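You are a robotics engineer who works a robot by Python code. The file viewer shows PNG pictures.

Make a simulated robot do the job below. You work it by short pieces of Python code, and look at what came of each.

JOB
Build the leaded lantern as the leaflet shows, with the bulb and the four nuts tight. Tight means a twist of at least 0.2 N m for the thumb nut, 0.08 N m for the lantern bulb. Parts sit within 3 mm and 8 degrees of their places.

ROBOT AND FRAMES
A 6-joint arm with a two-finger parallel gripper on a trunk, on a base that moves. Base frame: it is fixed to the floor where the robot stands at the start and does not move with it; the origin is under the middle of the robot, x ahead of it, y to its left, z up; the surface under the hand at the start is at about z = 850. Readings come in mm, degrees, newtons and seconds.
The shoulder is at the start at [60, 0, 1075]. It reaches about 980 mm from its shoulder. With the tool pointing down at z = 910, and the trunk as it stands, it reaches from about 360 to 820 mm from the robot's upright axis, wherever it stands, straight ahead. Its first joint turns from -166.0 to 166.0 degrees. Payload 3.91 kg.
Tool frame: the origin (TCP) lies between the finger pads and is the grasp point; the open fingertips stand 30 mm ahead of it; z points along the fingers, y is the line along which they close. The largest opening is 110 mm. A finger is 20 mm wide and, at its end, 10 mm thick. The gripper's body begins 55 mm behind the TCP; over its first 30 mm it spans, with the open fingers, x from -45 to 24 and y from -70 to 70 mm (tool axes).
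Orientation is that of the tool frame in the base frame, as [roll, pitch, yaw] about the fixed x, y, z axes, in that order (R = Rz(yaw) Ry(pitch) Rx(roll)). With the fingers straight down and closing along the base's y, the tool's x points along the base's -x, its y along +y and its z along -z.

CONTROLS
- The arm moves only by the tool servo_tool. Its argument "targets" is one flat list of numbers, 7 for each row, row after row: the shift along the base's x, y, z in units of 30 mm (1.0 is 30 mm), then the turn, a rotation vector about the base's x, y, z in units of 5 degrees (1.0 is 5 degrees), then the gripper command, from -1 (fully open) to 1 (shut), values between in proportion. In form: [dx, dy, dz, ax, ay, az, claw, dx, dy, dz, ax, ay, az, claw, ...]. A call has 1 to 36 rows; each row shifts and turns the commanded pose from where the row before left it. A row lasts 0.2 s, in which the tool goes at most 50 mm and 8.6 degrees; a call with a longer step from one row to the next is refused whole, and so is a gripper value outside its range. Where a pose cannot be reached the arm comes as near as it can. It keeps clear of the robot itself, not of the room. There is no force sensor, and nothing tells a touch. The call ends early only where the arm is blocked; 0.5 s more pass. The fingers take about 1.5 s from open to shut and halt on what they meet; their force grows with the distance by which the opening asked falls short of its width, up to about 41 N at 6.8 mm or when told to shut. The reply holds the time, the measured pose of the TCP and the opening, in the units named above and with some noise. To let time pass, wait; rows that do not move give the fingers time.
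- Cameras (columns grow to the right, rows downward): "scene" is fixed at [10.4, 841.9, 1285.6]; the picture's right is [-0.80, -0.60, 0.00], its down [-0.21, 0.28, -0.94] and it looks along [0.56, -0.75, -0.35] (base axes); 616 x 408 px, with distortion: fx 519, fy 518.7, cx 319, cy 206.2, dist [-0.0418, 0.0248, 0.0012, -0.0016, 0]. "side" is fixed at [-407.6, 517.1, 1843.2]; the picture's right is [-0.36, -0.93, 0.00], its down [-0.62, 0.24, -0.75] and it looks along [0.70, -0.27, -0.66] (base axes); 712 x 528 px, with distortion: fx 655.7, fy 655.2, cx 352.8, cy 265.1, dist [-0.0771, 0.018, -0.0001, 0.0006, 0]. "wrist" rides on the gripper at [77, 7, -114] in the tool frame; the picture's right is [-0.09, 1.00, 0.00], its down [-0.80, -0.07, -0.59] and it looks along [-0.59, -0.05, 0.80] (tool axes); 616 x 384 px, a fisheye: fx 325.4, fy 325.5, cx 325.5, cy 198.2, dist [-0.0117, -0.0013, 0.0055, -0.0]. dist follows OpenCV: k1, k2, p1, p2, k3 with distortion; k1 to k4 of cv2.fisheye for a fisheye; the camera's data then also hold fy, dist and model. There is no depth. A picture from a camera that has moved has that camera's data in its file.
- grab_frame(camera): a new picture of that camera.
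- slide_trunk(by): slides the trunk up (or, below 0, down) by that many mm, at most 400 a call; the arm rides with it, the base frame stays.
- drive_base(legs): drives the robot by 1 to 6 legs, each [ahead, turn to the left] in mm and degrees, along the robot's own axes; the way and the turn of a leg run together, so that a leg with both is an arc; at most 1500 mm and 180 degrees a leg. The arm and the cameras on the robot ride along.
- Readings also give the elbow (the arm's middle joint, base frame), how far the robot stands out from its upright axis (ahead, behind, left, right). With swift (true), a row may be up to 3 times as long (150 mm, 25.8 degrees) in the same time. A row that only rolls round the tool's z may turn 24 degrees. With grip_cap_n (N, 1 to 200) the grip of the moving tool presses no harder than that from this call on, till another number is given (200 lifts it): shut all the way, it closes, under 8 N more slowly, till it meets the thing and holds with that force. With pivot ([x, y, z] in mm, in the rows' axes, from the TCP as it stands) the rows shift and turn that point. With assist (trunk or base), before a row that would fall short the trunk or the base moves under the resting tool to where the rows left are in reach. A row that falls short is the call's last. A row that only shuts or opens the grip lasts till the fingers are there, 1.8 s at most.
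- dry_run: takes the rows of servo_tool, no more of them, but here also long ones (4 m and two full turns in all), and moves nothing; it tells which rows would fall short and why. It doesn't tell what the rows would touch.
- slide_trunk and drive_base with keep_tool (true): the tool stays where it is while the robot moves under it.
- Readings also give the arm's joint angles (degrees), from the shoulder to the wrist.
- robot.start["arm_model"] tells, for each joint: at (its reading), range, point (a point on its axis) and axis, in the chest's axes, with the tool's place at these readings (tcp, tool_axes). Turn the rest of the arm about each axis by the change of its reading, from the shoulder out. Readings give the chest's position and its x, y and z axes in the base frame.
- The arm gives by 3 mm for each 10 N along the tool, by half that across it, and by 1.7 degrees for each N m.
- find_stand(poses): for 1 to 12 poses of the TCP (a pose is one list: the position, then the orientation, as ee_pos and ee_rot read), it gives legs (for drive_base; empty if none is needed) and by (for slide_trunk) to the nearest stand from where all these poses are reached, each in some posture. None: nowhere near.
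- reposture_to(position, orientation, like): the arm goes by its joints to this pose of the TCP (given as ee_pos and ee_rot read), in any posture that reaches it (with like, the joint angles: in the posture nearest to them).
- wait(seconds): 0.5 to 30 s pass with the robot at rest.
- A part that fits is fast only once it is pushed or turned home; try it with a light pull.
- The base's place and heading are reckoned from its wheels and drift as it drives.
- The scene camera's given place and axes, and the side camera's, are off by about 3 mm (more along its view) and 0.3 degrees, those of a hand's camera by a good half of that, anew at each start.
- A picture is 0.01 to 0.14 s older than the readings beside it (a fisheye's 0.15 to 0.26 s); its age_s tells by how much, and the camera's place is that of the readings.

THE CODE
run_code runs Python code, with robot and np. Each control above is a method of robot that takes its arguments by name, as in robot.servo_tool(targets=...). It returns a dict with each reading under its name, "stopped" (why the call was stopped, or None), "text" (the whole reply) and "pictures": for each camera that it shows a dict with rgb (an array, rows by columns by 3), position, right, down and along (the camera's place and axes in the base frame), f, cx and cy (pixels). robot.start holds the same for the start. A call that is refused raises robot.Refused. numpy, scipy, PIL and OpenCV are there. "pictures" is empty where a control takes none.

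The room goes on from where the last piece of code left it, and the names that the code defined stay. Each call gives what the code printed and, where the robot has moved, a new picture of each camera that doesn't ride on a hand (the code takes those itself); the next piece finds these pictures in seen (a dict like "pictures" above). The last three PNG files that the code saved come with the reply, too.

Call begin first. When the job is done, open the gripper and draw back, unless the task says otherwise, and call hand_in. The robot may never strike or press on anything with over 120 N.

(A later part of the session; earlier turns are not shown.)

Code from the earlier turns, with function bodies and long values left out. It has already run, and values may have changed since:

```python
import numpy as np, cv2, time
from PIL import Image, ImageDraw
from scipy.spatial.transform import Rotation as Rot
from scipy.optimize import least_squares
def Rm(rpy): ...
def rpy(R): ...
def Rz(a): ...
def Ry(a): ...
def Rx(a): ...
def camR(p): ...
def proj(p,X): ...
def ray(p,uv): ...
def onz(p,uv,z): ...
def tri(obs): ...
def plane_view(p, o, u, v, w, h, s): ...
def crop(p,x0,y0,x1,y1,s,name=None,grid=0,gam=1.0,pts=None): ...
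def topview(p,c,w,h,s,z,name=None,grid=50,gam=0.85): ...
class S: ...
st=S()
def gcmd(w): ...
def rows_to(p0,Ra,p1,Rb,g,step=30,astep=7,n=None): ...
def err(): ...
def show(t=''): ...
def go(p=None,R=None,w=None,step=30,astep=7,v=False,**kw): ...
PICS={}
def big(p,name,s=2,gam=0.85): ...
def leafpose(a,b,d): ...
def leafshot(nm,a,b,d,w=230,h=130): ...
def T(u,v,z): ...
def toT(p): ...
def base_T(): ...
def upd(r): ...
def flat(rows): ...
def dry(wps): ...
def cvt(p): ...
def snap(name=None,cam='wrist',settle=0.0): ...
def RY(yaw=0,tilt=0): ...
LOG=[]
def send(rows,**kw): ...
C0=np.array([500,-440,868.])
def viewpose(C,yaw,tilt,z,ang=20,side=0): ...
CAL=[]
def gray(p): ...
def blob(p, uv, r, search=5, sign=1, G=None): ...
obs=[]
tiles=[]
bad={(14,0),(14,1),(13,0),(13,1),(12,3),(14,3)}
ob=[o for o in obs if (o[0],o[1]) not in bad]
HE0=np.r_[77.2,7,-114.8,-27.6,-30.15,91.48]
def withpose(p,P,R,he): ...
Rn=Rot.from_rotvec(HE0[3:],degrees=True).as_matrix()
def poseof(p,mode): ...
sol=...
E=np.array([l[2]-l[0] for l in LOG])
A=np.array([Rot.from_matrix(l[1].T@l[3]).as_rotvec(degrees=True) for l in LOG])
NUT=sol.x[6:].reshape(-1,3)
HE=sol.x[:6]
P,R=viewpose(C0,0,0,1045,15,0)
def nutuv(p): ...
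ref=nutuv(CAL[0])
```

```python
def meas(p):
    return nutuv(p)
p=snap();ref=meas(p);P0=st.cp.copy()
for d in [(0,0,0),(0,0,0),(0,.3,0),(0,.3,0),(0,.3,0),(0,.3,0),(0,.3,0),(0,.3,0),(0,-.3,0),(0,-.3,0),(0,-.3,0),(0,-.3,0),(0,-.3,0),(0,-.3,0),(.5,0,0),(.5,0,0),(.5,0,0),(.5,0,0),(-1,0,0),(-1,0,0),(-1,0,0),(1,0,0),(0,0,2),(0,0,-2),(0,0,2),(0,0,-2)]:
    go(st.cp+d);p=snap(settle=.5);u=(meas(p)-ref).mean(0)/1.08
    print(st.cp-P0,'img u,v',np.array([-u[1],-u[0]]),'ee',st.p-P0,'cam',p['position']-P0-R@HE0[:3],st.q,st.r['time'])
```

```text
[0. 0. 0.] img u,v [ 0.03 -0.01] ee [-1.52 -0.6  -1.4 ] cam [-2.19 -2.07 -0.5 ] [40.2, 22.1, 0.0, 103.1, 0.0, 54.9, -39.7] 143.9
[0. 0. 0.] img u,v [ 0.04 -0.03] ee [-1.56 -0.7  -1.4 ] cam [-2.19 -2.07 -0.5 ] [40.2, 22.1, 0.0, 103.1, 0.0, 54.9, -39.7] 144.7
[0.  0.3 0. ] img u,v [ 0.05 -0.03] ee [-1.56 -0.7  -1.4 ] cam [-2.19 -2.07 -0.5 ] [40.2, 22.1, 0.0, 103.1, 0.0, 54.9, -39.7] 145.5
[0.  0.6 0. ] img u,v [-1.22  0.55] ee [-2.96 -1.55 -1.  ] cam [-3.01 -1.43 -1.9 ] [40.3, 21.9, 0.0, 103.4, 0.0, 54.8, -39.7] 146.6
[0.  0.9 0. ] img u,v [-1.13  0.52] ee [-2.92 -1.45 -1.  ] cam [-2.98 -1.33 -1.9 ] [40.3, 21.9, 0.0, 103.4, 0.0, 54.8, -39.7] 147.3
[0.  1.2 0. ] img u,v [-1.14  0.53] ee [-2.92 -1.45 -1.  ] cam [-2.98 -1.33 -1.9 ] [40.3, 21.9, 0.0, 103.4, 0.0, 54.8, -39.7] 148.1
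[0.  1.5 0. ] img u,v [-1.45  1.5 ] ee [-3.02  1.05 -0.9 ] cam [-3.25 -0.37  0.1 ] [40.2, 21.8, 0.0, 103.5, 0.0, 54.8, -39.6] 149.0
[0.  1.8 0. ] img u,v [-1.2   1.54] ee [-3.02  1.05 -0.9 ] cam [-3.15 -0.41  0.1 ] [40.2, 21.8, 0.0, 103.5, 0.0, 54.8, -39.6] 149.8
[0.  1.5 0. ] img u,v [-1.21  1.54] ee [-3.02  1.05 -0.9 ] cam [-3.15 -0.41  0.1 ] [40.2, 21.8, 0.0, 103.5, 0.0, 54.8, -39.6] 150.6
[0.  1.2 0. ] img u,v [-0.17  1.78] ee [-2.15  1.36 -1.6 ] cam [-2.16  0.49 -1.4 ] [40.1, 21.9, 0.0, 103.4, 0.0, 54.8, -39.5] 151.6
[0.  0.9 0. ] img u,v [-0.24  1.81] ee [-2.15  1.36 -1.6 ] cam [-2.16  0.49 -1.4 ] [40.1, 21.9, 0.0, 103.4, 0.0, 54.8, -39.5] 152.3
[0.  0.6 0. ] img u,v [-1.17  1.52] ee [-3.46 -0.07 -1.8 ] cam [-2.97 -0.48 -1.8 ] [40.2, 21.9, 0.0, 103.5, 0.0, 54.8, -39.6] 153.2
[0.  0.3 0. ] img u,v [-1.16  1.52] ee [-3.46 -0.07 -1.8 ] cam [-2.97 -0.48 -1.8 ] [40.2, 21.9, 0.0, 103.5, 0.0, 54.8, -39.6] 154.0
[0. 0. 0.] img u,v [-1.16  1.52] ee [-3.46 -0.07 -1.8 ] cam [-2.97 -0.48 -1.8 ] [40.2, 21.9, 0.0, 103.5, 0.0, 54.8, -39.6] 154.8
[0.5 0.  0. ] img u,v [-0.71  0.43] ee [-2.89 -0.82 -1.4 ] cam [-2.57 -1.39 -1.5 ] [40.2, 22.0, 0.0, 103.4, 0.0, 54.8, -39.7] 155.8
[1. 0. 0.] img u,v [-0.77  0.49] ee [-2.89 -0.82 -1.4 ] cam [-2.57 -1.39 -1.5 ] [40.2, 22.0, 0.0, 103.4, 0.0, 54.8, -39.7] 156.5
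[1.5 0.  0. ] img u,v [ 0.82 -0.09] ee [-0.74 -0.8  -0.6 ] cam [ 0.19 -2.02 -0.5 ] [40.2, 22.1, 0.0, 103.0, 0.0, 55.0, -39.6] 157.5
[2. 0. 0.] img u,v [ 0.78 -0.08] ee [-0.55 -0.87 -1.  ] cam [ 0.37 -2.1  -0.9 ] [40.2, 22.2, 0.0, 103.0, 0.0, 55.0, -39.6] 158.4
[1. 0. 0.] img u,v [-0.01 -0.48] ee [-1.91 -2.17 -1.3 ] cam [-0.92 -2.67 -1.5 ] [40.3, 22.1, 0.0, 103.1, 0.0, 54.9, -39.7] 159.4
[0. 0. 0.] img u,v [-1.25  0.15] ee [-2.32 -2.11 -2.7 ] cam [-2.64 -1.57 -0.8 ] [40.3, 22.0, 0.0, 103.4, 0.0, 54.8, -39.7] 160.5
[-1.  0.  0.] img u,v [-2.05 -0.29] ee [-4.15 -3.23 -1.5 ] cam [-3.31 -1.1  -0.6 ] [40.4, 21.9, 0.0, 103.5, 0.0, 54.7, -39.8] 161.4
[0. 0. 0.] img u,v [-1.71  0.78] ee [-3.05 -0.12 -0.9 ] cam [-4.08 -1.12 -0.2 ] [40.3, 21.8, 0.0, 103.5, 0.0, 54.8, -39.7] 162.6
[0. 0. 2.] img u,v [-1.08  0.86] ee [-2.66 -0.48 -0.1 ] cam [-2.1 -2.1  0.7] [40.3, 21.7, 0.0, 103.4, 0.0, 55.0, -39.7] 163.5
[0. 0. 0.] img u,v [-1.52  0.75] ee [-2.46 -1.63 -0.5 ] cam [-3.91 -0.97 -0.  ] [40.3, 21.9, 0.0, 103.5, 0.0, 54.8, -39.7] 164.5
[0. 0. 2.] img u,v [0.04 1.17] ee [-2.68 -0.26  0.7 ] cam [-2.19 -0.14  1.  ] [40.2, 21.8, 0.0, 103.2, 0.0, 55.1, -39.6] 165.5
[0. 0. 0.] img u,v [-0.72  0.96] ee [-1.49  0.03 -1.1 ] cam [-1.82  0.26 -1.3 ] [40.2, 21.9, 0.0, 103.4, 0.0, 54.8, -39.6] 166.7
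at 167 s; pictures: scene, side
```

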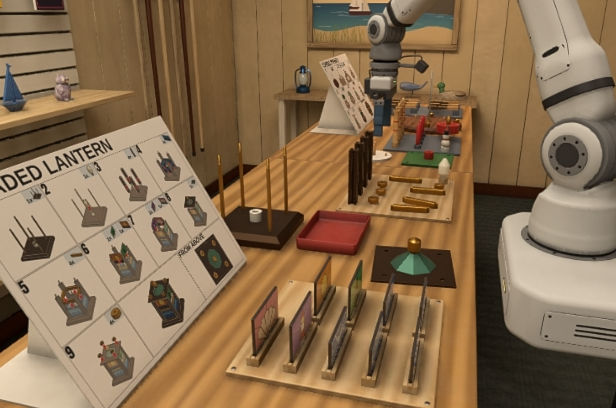

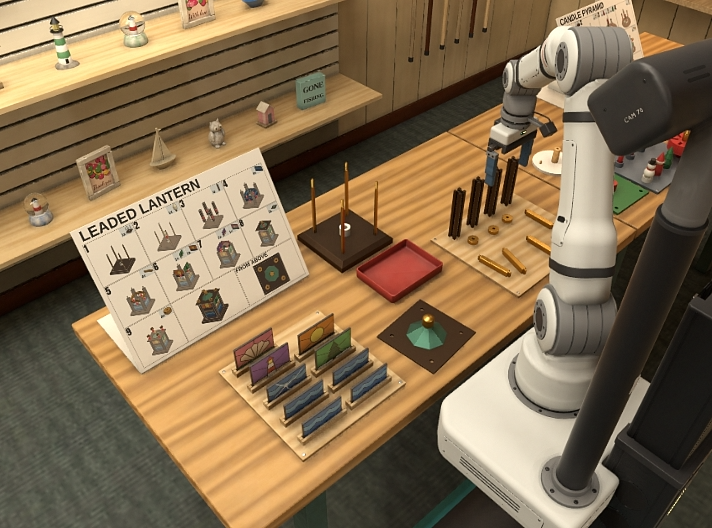

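```python
for i,(yaw,tilt,z,ang,side) in enumerate([(0,-30,1040,28,0),(0,-30,1040,12,0),(0,30,1040,10,0),(90,25,1050,15,0),(90,-25,1050,25,0),(-90,-25,1050,25,0),(-90,25,1050,15,0)]):
    P,R=viewpose(C0,yaw,tilt,z,ang,side)
    t=dry([(P+[0,0,20],R),(P,R)])
    if not t.startswith('every'): print(i,t);continue
    go(st.cp+[0,0,20]);go(P+[0,0,20],R);go(P,R);p=snap('D%d'%i,settle=.5);CAL.append(p);show(i)
go(st.cp+[0,0,30]);go([450,-450,1070],RY(0))
D=np.array([p['tR'].T@(p['position']-p['tp']) for p in CAL]);print(D.mean(0),D.std(0))
Rs=Rot.from_matrix([p['tR'].T@camR(p).T for p in CAL]);print(Rs.mean().as_rotvec(degrees=True),Rs.as_rotvec(degrees=True).std(0))
Rs2=Rot.from_matrix([p['cR'].T@camR(p).T for p in CAL]);print(Rs2.mean().as_rotvec(degrees=True),Rs2.as_rotvec(degrees=True).std(0))
ims=[p['rgb'][:250] for p in CAL[16:]];ims+=[ims[0]*0]*(9-len(ims))
Image.fromarray(np.vstack([np.hstack(ims[i:i+3]) for i in range(0,9,3)])).save('a.png')
```

```text
0 p [ 519.21 -448.62 1039.  ] e [-1.28 -1.62 -1.  ] a [-0.   0.   0.1] w 110.1 q [ 33  37   0  84 -16  86 -27] t 170.0
1 p [ 609.83 -448.37 1038.5 ] e [-0.33 -1.37 -1.5 ] a [ 0.  -0.   0.1] w 110.1 q [ 29  49   0  61 -14  96 -26] t 172.7
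2 p [ 425.   -448.98 1038.9 ] e [-3.82 -1.98 -1.1 ] a [ 0.26  0.1  -0.05] w 110.1 q [ 57  10   0 126  47  35 -93] t 176.6
3 p [ 503.85 -533.83 1048.4 ] e [-3.15  0.31 -1.6 ] a [ 0.1   0.27 -0.17] w 110.1 q [  52   40    0   75   15   86 -145] t 181.4
4 p [ 505.51 -418.96 1047.9 ] e [-1.49 -0.56 -2.1 ] a [ 0.1 -0.  -0.3] w 110.1 q [ 28  16   0 115 -34  42 -93] t 185.3
5 p [ 491.57 -463.75 1047.7 ] e [-1.43 -2.14 -2.3 ] a [ 0.2   0.09 -0.06] w 110.1 q [48 31  0 90 17 78 36] t 192.9
6 p [ 492.07 -345.74 1050.  ] e [-0.93  0.11  0.  ] a [-0.   -0.18 -0.22] w 110.1 q [ 20  11   0 122 -35  44  96] t 196.8
[  77.18    6.78 -114.99] [1.17 0.85 0.97]
[-27.6  -30.17  91.5 ] [0.08 0.07 0.07]
[-27.64 -30.18  91.52] [0.12 0.12 0.18]
at 201 s; pictures: scene, side, a.png
```

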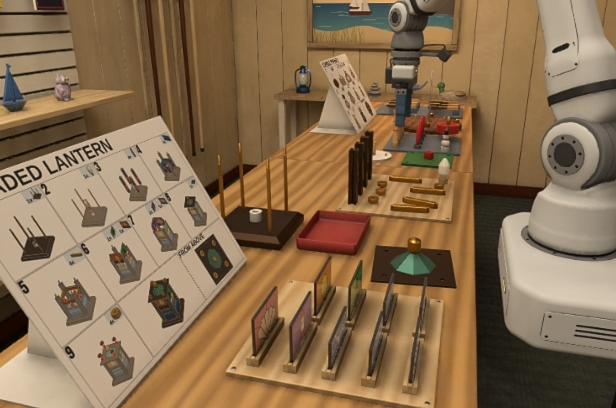

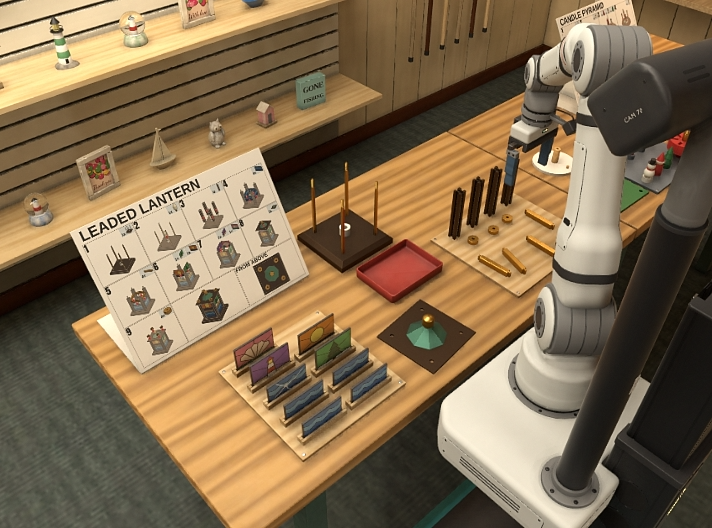

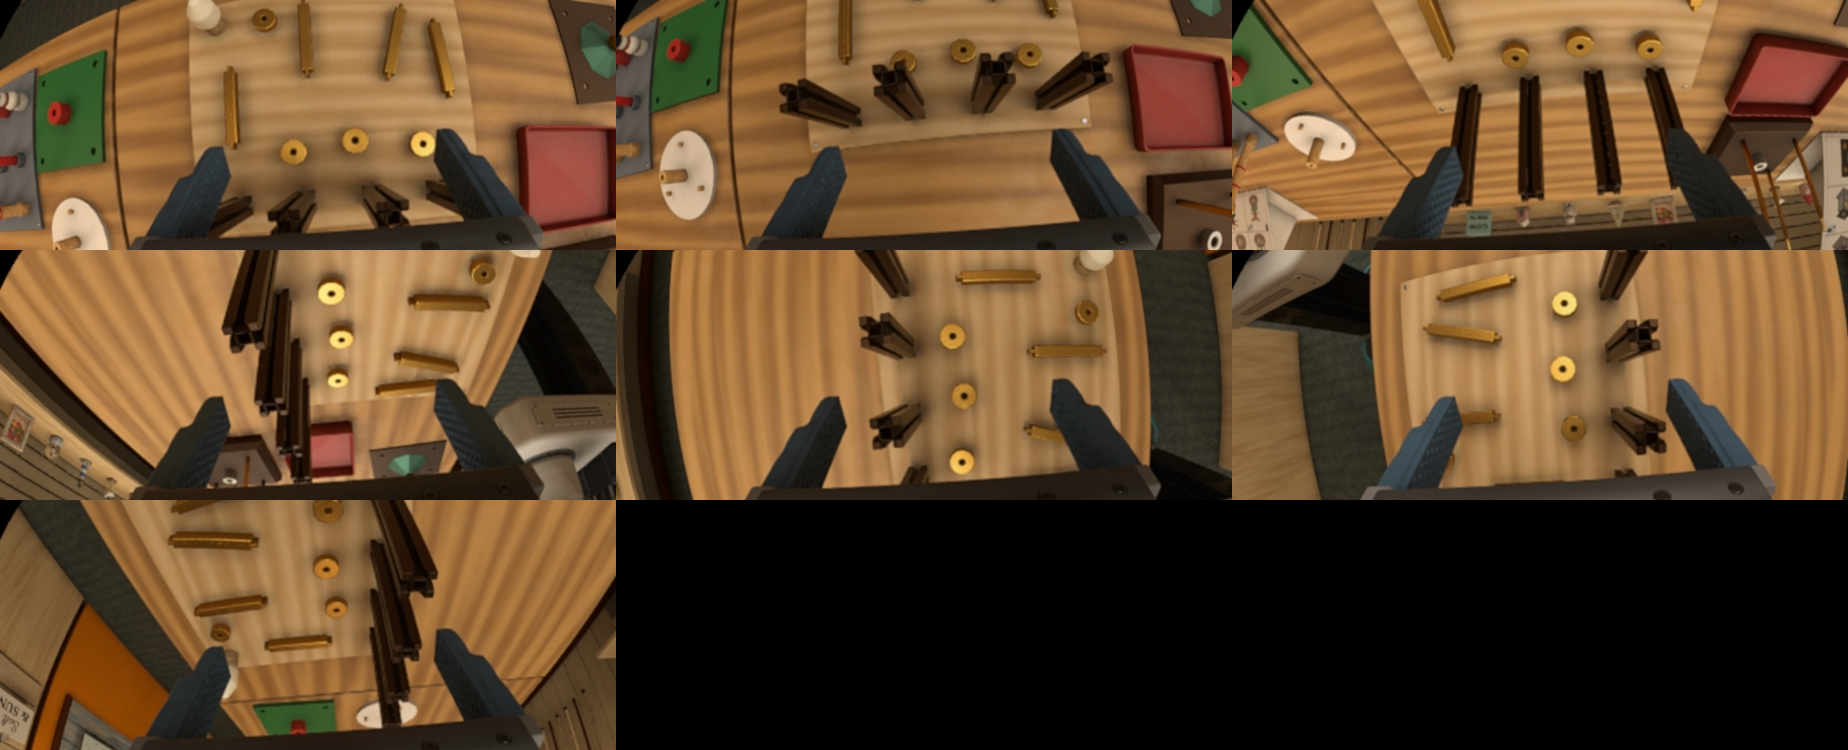

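```python
HEN=np.r_[77.2,6.8,-114.6,-27.6,-30.17,91.5]; Rn=Rot.from_rotvec(HEN[3:],degrees=True).as_matrix()
def fused(p):
    Rc=camR(p).T@Rn.T; R=Rot.from_matrix([Rc,p['tR']]).mean().as_matrix()
    Pc=p['position']-R@HEN[:3]
    return (Pc+p['tp'])/2,R
HE=np.r_[80.6,5.5,-118,-27.8,-30.3,91.5]
NUT=np.array([[496.9,-486.3,871.5],[490.5,-426.7,871.5],[497.5,-360.6,871.5],[353.4,-507.7,871.5]])
ob2=list(ob)
for i in range(16,len(CAL)):
    p=CAL[i];q=withpose(p,*fused(p),HE)
    for j,X in enumerate(NUT):
        uv=proj(q,X)[0]
        if 14<uv[1]<225 and (i,j) not in {(17,0),(21,3)}:
            c,k=blob(p,uv,3*325/np.linalg.norm(X-p['position']),4)
            if c is not None and np.linalg.norm(c-uv)<3: ob2.append((i,j,c,k)); print(i,j,c-uv,k)
FP=[fused(p) for p in CAL];N=len(CAL)
def res(x,intr=False):
    he=x[:6];X=x[6:18].reshape(-1,3);d=x[18:18+6*N].reshape(-1,6)
    qs=[withpose(CAL[i],FP[i][0]+d[i,:3],Rot.from_rotvec(d[i,3:],degrees=True).as_matrix()@FP[i][1],he) for i in range(N)]
    if intr:
        for q in qs: q['f']=q['f']*(1+x[-3]/100);q['fy']=q['fy']*(1+x[-3]/100);q['cx']=q['cx']+x[-2];q['cy']=q['cy']+x[-1]
    return np.concatenate([(proj(qs[i],X[j])[0]-c)/.2 for i,j,c,k in ob2]+[(d/[.45,.45,.45,.05,.05,.05]).ravel(),(he[:3]-HEN[:3])/2.,(he[3:]-HEN[3:])/.2]+([x[-3:]/[1,2,2]] if intr else []))
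for intr in(True,False):
    s=least_squares(res,np.r_[HE,NUT.ravel(),np.zeros(6*N+3*intr)],args=(intr,))
    sd=np.sqrt(np.diag(np.linalg.inv(s.jac.T@s.jac)))
    print(s.cost*2,len(ob2)*2,s.x[:6],sd[:6],s.x[6:18].reshape(-1,3),s.x[-3:],sd[-3:],s.fun[:2*len(ob2)].std()*.2,s.x[18:18+6*N].reshape(-1,6).std(0))
HE=s.x[:6];NUT=s.x[6:18].reshape(-1,3)
go([680,-450,1070],RY(0))
FING={}
for w in(110,70,40,20,0):
    go(w=w);p=snap(settle=1);FING[w]=p;print(w,st.w)
go(w=110)
Image.fromarray(np.vstack([np.array(crop(FING[w],180,110,490,250,4,None,10,.6)) for w in(110,40,0)])).save('a.png')
```

```text
16 0 [-0.16 -0.22] 130.39999999999998
16 1 [ 0.02 -0.51] 137.25
16 2 [-0.06 -0.49] 190.64999999999998
16 3 [-0.01  0.25] 57.89999999999999
17 1 [-0.16  0.14] 73.55000000000001
17 2 [-0.27  0.13] 84.475
18 0 [-0.57  0.17] 100.25000000000001
18 1 [-0.74  0.12] 124.70000000000002
18 2 [-0.89  0.15] 128.5
19 0 [0.53 0.54] 199.70000000000002
19 1 [0.29 0.47] 194.15
19 2 [0.16 0.3 ] 168.39999999999998
19 3 [-0.29  0.28] 66.6
20 0 [-0.06  0.04] 137.5
20 1 [-0.12 -0.  ] 123.95000000000002
20 2 [-0.2 -0.4] 179.10000000000002
20 3 [-1.03  0.31] 48.2
21 0 [-0.15 -0.5 ] 72.575
21 1 [-0.3  -0.42] 166.45
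21 2 [-0.19 -0.1 ] 182.64999999999998
22 0 [ 0.32 -0.02] 107.02499999999999
22 1 [ 0.48 -0.05] 121.025
22 3 [ 0.67 -0.42] 36.95000000000001
60.08458617327602 144 [  80.19    5.24 -117.76  -27.77  -30.23   91.52] [0.69 0.43 1.04 0.16 0.15 0.09] [[ 496.87 -486.25  871.68]
 [ 490.49 -426.63  871.65]
 [ 497.52 -360.66  871.75]
 [ 353.78 -507.7   871.39]] [-0.26  0.16 -0.52] [0.31 0.87 0.92] 0.07860643935573336 [0.27 0.3  0.24 0.01 0.01 0.02]
60.86647912809745 144 [  80.36    5.23 -118.46  -27.78  -30.28   91.51] [0.54 0.41 0.64 0.09 0.08 0.09] [[ 496.88 -486.23  871.67]
 [ 490.49 -426.64  871.64]
 [ 497.51 -360.7   871.72]
 [ 353.88 -507.68  871.37]] [0.   0.01 0.01] [0.05 0.05 0.05] 0.07672702974142234 [0.28 0.3  0.25 0.01 0.01 0.02]
110 110.1
70 70.0
40 39.8
20 20.3
0 0.0
at 214 s; pictures: scene, side, a.png
```

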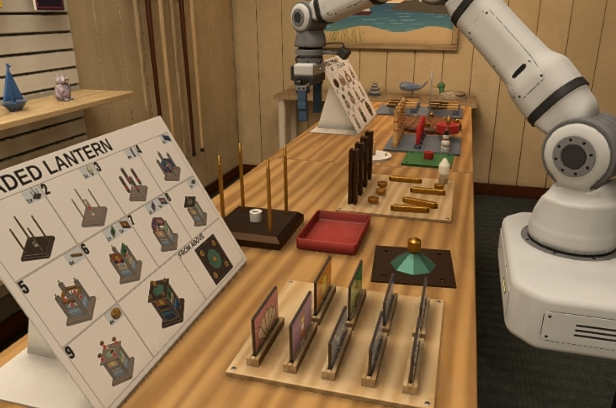

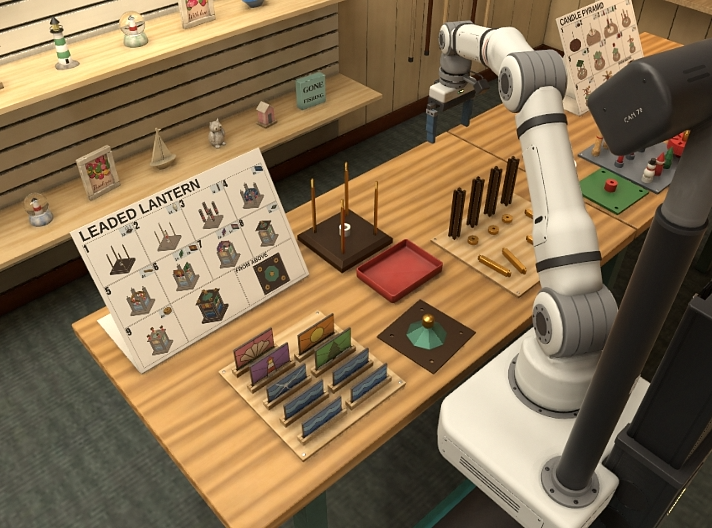

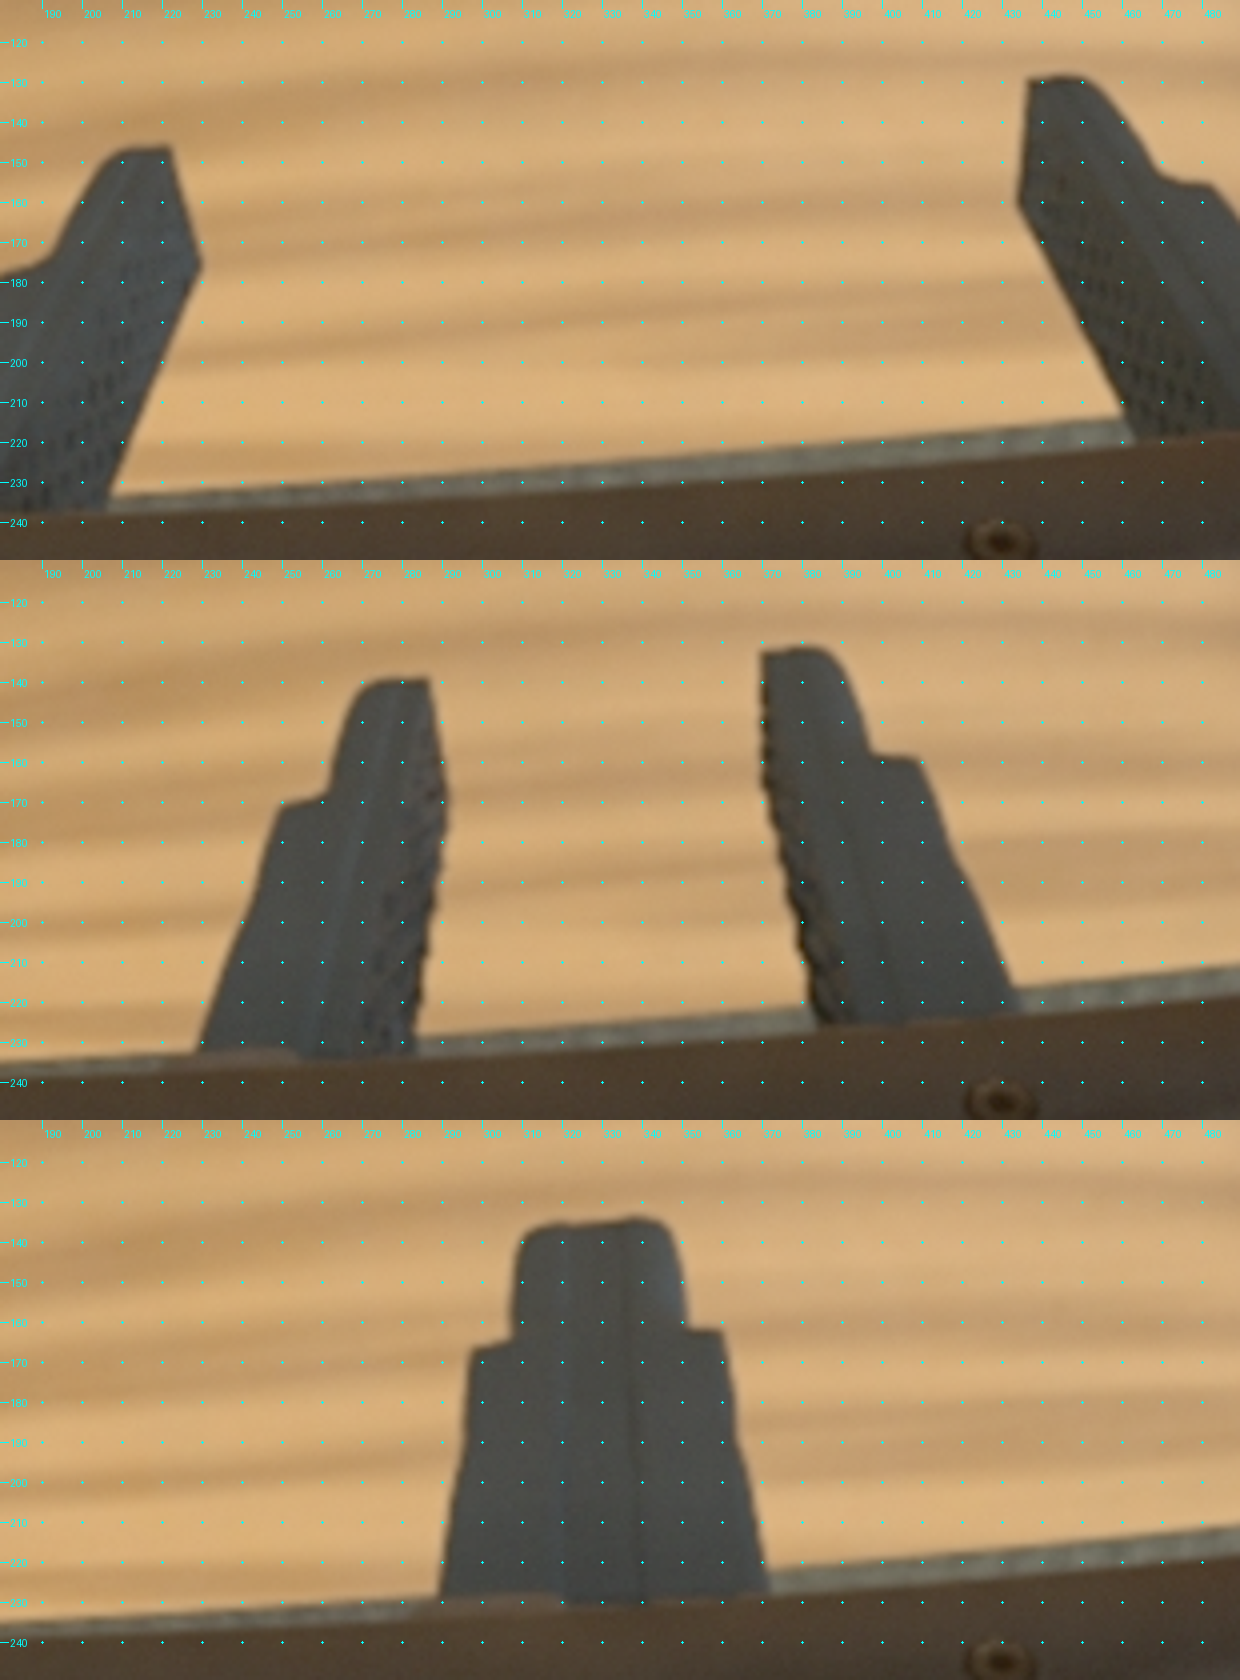

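```python
def toolcam(p): return withpose(p,np.zeros(3),np.eye(3),HE)
ims=[]
for w in(110,40):
    q=toolcam(FING[w]);ww=FING[w]['w']/2
    pts=proj(q,[[x,y,z] for x in(-10,10) for y in(-ww,ww) for z in(30,15,0)])
    print(pts[::3])
    for y in(-ww,ww):
        c=proj(q,[0,y,25])[0].astype(int)
        ims.append(np.array(crop(q,c[0]-25,c[1]-35,c[0]+25,c[1]+35,9,None,10,.6,pts)))
Image.fromarray(np.hstack(ims)).save('a.png')
```

```text
[[231.95 176.43]
 [430.9  161.49]
 [223.21 144.87]
 [433.74 128.25]]
[[293.62 170.97]
 [367.62 165.4 ]
 [288.16 137.76]
 [366.73 131.52]]
at 214 s; pictures: a.png
```

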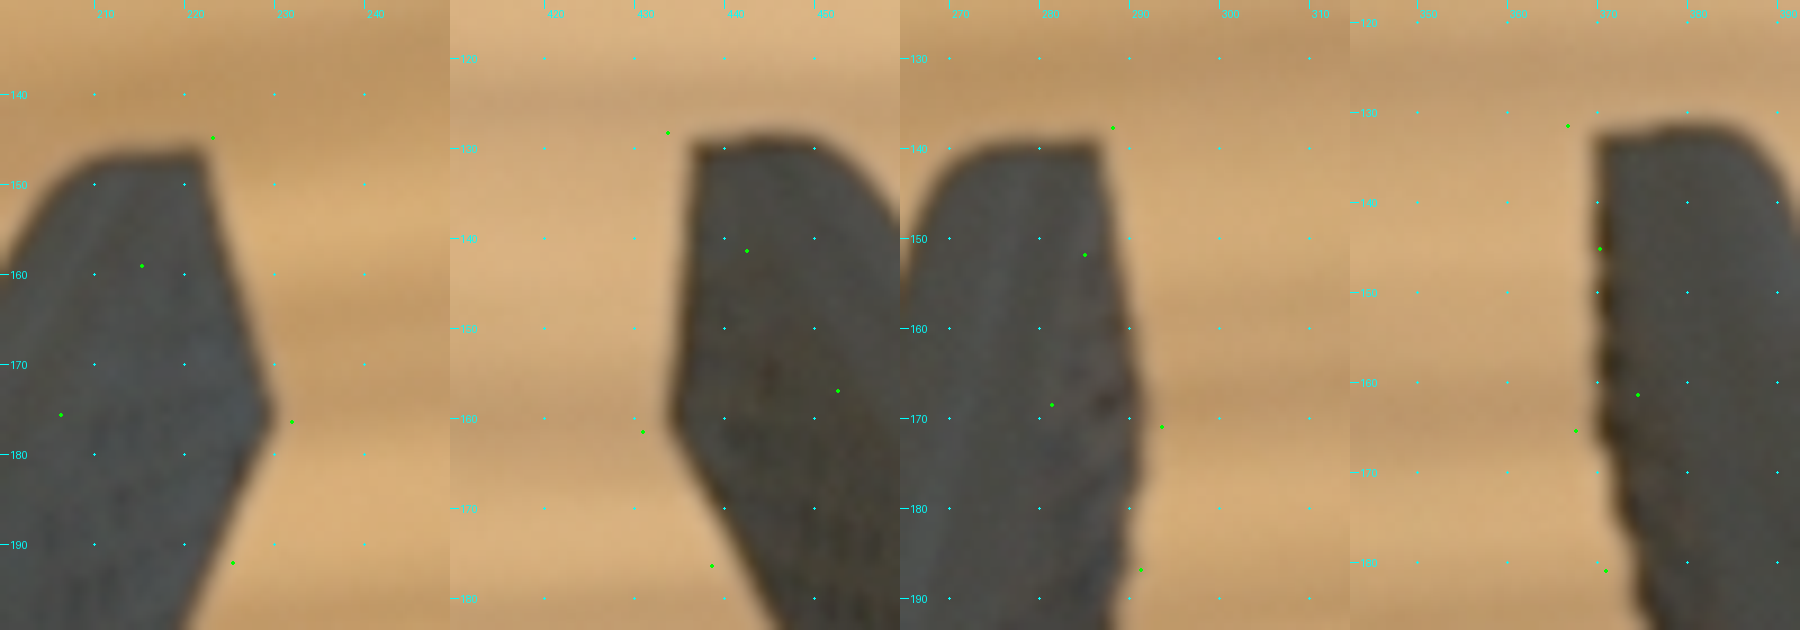

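```python
def res2(x):
    q=withpose(FING[110],np.zeros(3),np.eye(3),x[:6])
    uv=proj(q,[[a,y,30] for a in(-10,10) for y in(-55,55)]).mean(0)
    return np.r_[res(x),(uv-[330.5,152.8])/[.2,.5]]
s=least_squares(res2,s.x);HE=s.x[:6];NUT=s.x[6:18].reshape(-1,3);print(HE,NUT,s.cost*2)
def calib(p):
    P,R=fused(p);q=withpose(p,P,R,HE);q['P']=P;q['R']=R;return q
_snap=snap
def snap(name=None,cam='wrist',settle=0.0):
    p=_snap(None,cam,settle)
    if cam=='wrist': p=calib(p)
    if name: PICS[name]=p
    return p
CALc=[calib(p) for p in CAL]
E=np.array([p['P']-p['cp'] for p in CALc]);print(E.mean(0),E.std(0))
A=np.array([Rot.from_matrix(p['cR'].T@p['R']).as_rotvec(degrees=True) for p in CALc]);print(A.mean(0),A.std(0))
st.cp=st.cp+np.array([-2.3,-.9,-.6])
LC=np.array([708,-142,950.])
BV=[]
go([600,-300,1090],RY(0))
for yaw,P in [(0,(620,-142,1075)),(0,(680,-142,1075)),(0,(620,-200,1075)),(0,(640,-100,1075)),(90,(708,-200,1075)),(90,(660,-230,1075))]:
    go(P,RY(yaw));p=snap(settle=.5);BV.append(p);show()
ims=[(255*(p['rgb'][:250,100:560]/255.)**.75).astype(np.uint8) for p in BV]
Image.fromarray(np.vstack([np.hstack(ims[i:i+2]) for i in range(0,6,2)])).resize((1840,1500),Image.BICUBIC).save('a.png')
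```

```text
[  80.49    4.8  -118.44  -27.85  -30.24   91.51] [[ 496.89 -486.28  871.66]
 [ 490.48 -426.69  871.65]
 [ 497.5  -360.73  871.75]
 [ 353.87 -507.74  871.35]] 62.638520510542136
[-2.59 -0.69 -0.25] [0.8  0.55 1.08]
[-0.02 -0.03  0.02] [0.12 0.12 0.16]
 p [ 619.49 -141.39 1076.9 ] e [-0.51  0.61  1.9 ] a [-0.1 -0.   0.1] w 110.1 q [  2  21   0 100   0  60  -2] t 217.5
 p [ 680.21 -140.81 1074.9 ] e [ 0.21  1.19 -0.1 ] a [-0.1 -0.1  0.1] w 110.1 q [ 2 29  0 87  0 64 -2] t 218.8
 p [ 619.21 -197.7  1074.  ] e [-0.79  2.3  -1.  ] a [-0.1 -0.1  0.1] w 110.1 q [ 9 21  0 99  0 60 -8] t 220.3
 p [ 640.06  -95.85 1074.5 ] e [ 0.06  4.15 -0.5 ] a [-0.1 -0.1  0.1] w 110.1 q [-2 23  0 96  0 61  3] t 222.0
 p [ 707.67 -198.33 1074.9 ] e [-0.33  1.67 -0.1 ] a [ 0.3 -0.2 -0.1] w 110.1 q [  8  33   0  80   0  67 -97] t 225.5
 p [ 659.18 -228.22 1074.2 ] e [-0.82  1.78 -0.8 ] a [ 0.3 -0.2 -0.1] w 110.1 q [  12   27    0   90    0   63 -101] t 226.9
at 227 s; pictures: scene, side, a.png
```

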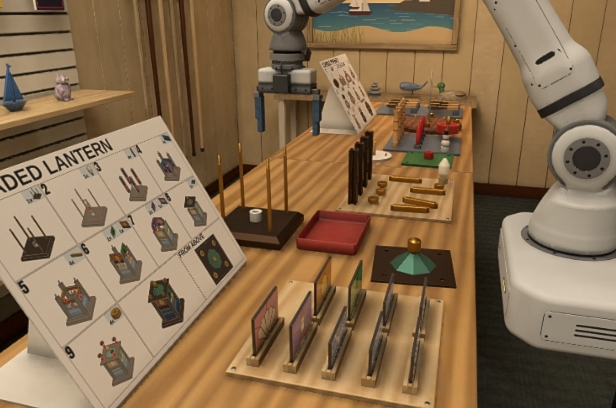

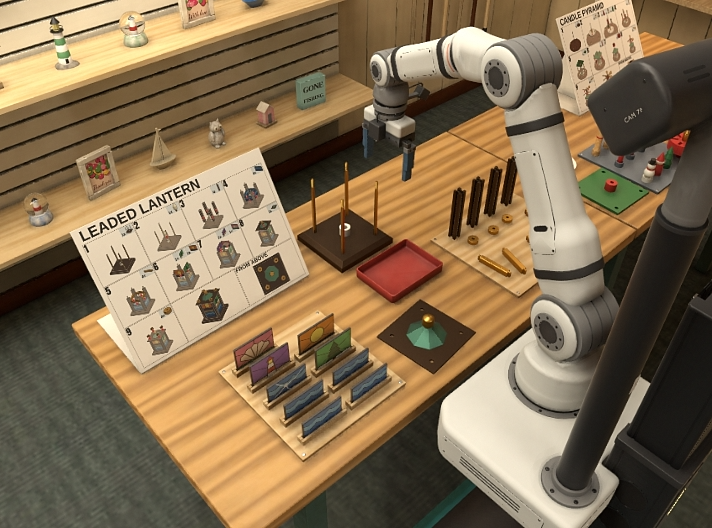

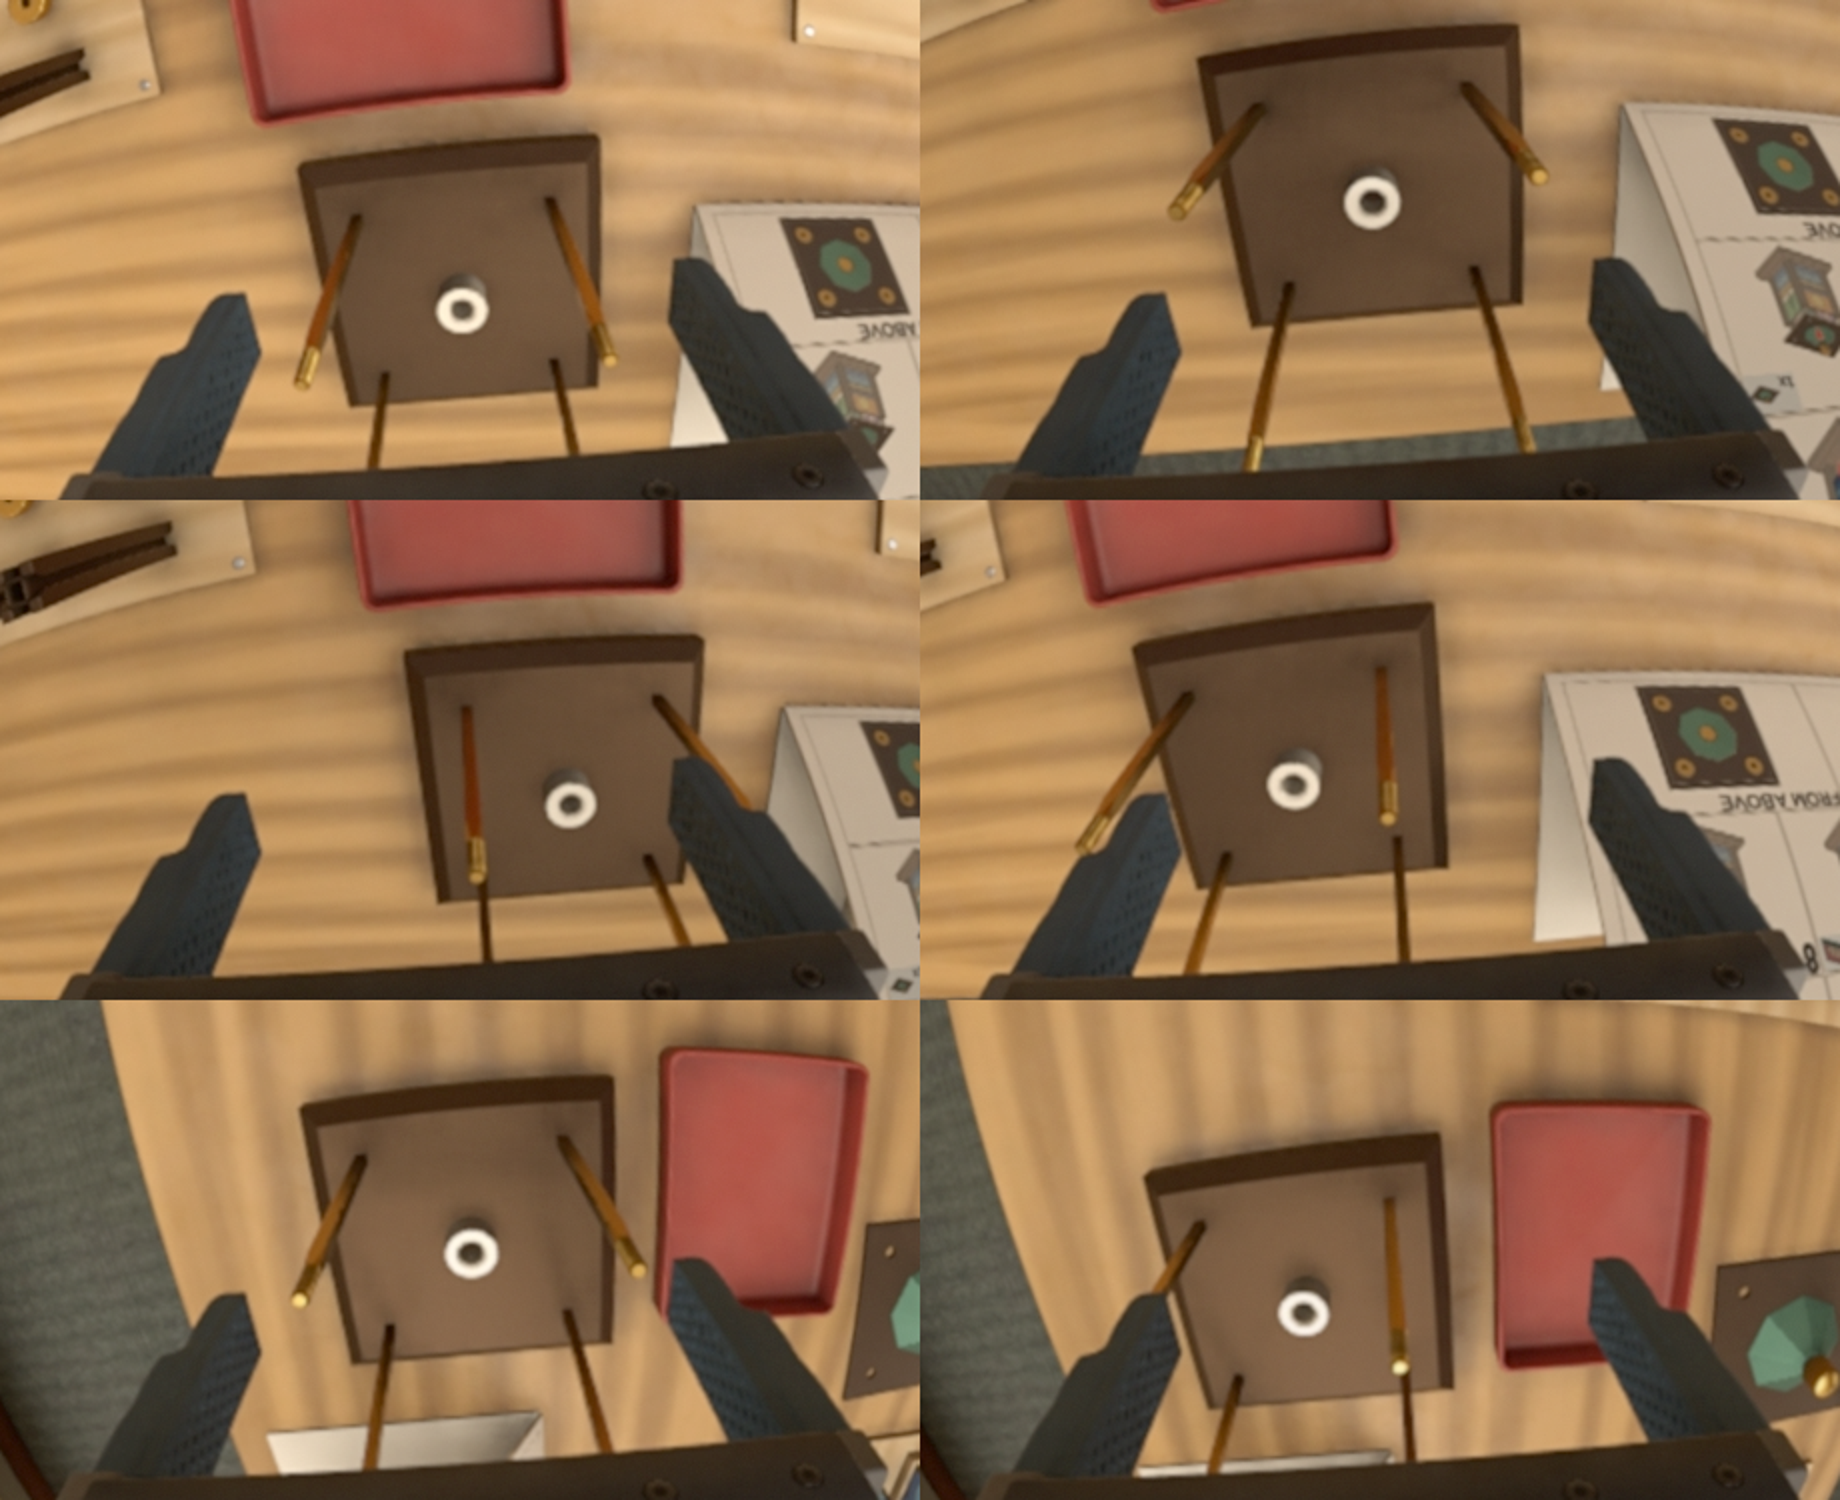

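```python
def m(i,x,y): return (BV[i],np.array([(x-920*(i%2)+.5)/2-.5+100,(y-500*(i//2)+.5)/2-.5]))
F={'sock':[m(0,462,310),m(1,1372,202),m(2,570,804),m(3,1293,785),m(4,471,1253),m(5,1303,1313)],
'tipFR':[m(0,302,383),m(1,1178,212),m(2,478,876),m(3,1084,848),m(4,638,1270),m(5,1400,1366)],
'tipFL':[m(0,610,359),m(1,1539,176),m(3,1388,818)],
'footFR':[m(0,357,216),m(1,1260,106),m(2,466,708),m(3,1190,695),m(4,562,1138),m(5,1389,1200)],
'footFL':[m(0,549,200),m(1,1466,86),m(2,657,698),m(3,1381,669),m(4,567,1312)],
'footBR':[m(0,385,375),m(1,1289,286),m(3,1226,855),m(4,362,1158),m(5,1201,1224)],
'footBL':[m(0,554,361),m(1,1474,269),m(2,648,857),m(3,1398,839),m(4,390,1328),m(5,1239,1378)]}
for k,o in F.items():
    X,r=tri(o);print(k,X,np.array(r).ravel())
print(onz(BV[4],m(4,300,1300)[1],1025))
a=np.array(crop(BV[2],315,90,365,200,10,None,10,.7));b=np.array(crop(BV[3],310,70,360,180,10,None,10,.7));c=np.array(crop(BV[5],315,90,365,200,10,None,10,.7))
Image.fromarray(np.hstack([a,b,c])).save('a.png')
```

```text
sock [ 705.47 -144.78  895.42] [ 0.7 -0.3 -0.2  0.   0.   0.  -0.8 -0.2 -0.4  0.1 -0.1  0.1]
tipFR [ 655.99 -194.97 1025.04] [ 1.4 -0.   0.1 -0.1 -0.6 -0.7 -1.6 -0.2 -0.6  0.3 -0.6  0.5]
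tipFL [ 655.22  -94.98 1024.71] [ 1.3 -0.2 -0.3  1.1 -1.1 -0.7]
footFR [ 655.93 -195.53  874.31] [ 0.9  0.2 -0.4 -0.  -0.2 -0.2 -1.1 -0.9 -0.7  0.3 -0.3  0.3]
footFL [654.42 -95.15 875.9 ] [ 0.9 -0.2 -0.3 -0.1 -0.3 -0.5 -0.8  0.3 -0.4  0.4]
footBR [ 755.36 -194.5   877.63] [ 0.5 -0.2 -0.3 -0.3 -0.7 -0.3 -0.4  0.2 -0.4  0.4]
footBL [754.72 -93.53 876.34] [ 0.7 -0.2 -0.1  0.1 -0.2 -0.4 -0.8 -0.2 -0.2  0.4 -0.4  0.2]
[[ 755.52 -193.75 1025.  ]]
at 227 s; pictures: a.png
```

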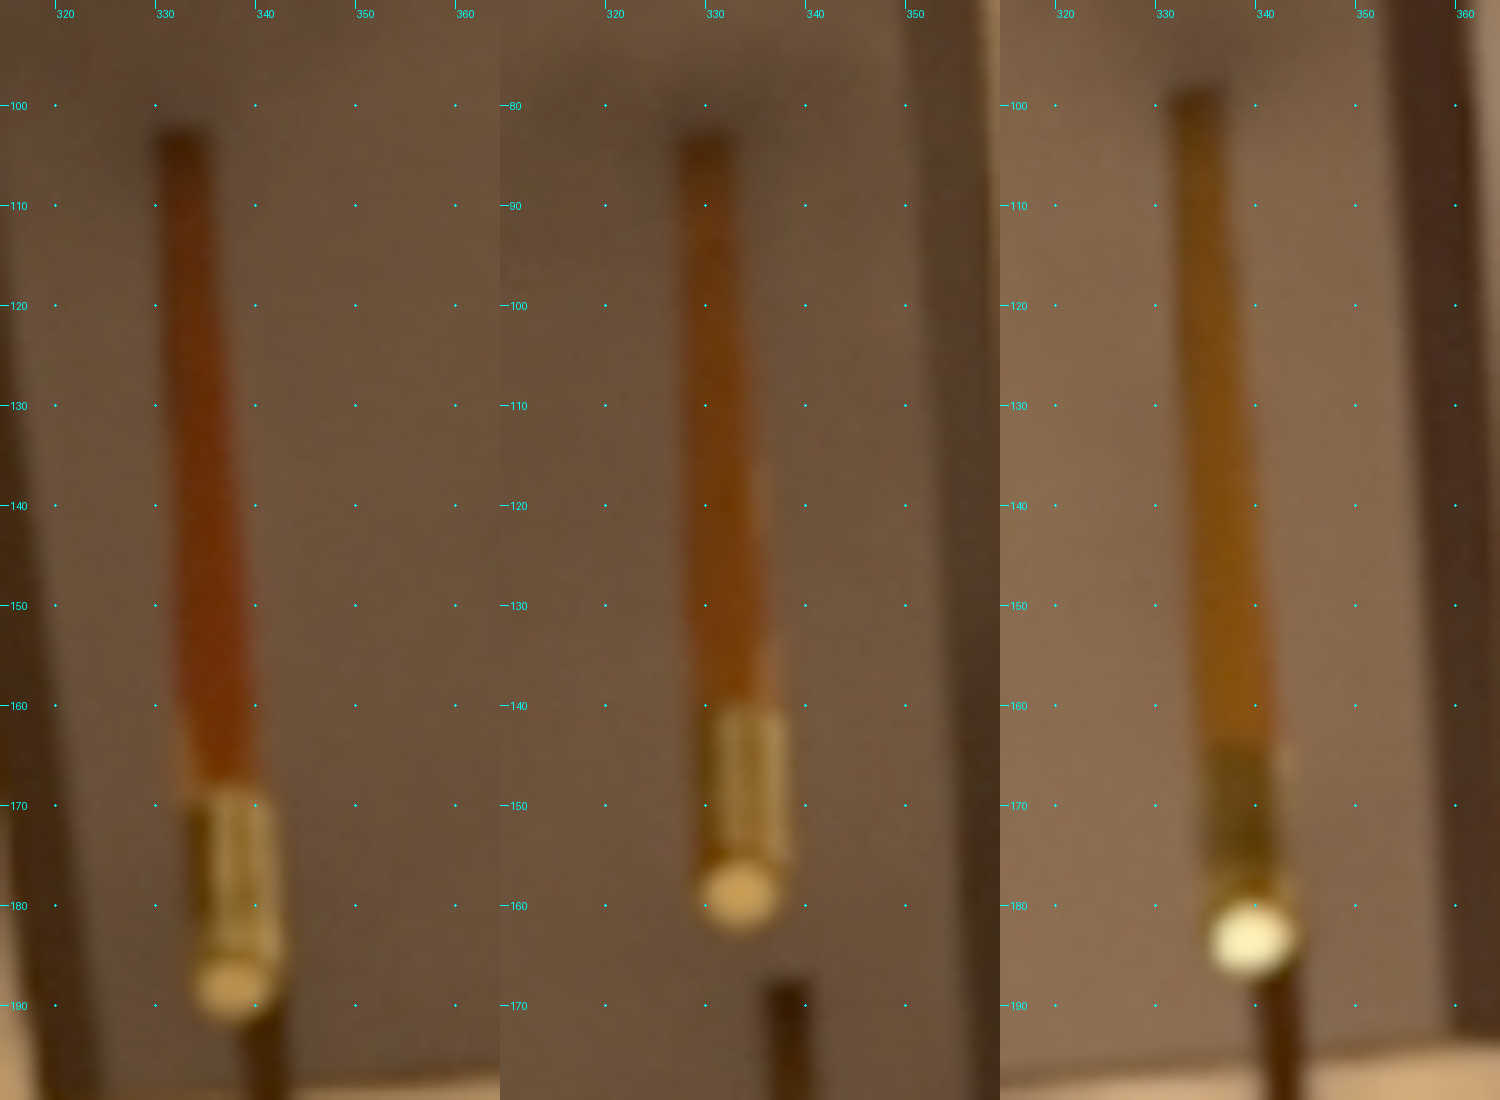

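```python
def goto(p=None,R=None,n=2,tol=1.2,**kw):
    # move, then fold the mean reading error into the commanded pose
    p=st.cp.copy() if p is None else np.array(p,float)
    go(p,R,**kw)
    q=snap();e=q['P']-st.cp
    st.cp=st.cp+e*np.where(abs(e)>2,.7,.35)
    return q
print(onz(CALc[1],[(183,25)],900),onz(CALc[11],[(140,118)],900))
go([560,-330,1090],RY(0));goto([400,-480,1070],RY(0))
BB=[]
for yaw,tilt,P in [(0,0,(345,-560,985)),(0,0,(375,-560,985)),(-90,0,(365,-510,985)),(-90,30,(365,-500,960))]:
    print(dry([(P,RY(yaw,tilt))]))
go([360,-540,1050],RY(0))
for yaw,tilt,P in [(0,0,(335,-560,985)),(0,0,(385,-560,985)),(-90,0,(365,-520,985)),(-90,30,(365,-500,960))]:
    goto(P,RY(yaw,tilt));p=snap(settle=.5);BB.append(p);show()
go([365,-520,1000],RY(-90))
ims=[(255*(p['rgb'][:250,150:510]/255.)**.75).astype(np.uint8) for p in BB]
Image.fromarray(np.vstack([np.hstack(ims[i:i+2]) for i in range(0,4,2)])).resize((1440,1000),Image.BICUBIC).save('a.png')
```

```text
[[ 347.75 -560.85  900.  ]] [[ 349.84 -565.99  900.  ]]
every row is in reach
every row is in reach
every row is in reach
every row is in reach
 p [ 334.52 -560.29  984.3 ] e [-0.17 -0.53 -0.82] a [-0.1 -0.1  0.2] w 110.1 q [ 63  25   0 110   0  45 -62] t 234.6
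 p [ 385.11 -560.39  984.5 ] e [-0.09 -0.27 -0.62] a [-0.1 -0.2  0.2] w 110.1 q [ 58  28   0 105   0  48 -58] t 235.8
 p [ 363.84 -518.46  984.  ] e [-0.8   0.99 -0.77] a [-0.3 -0.1  0. ] w 110.1 q [ 57  22   0 114   0  44  33] t 239.4
 p [ 365.44 -499.67  960.5 ] e [ 0.66 -0.28  0.47] a [-0.    0.09  0.15] w 110.1 q [ 47  19   0 132 -73  21 111] t 241.3
at 243 s; pictures: scene, side, a.png
```

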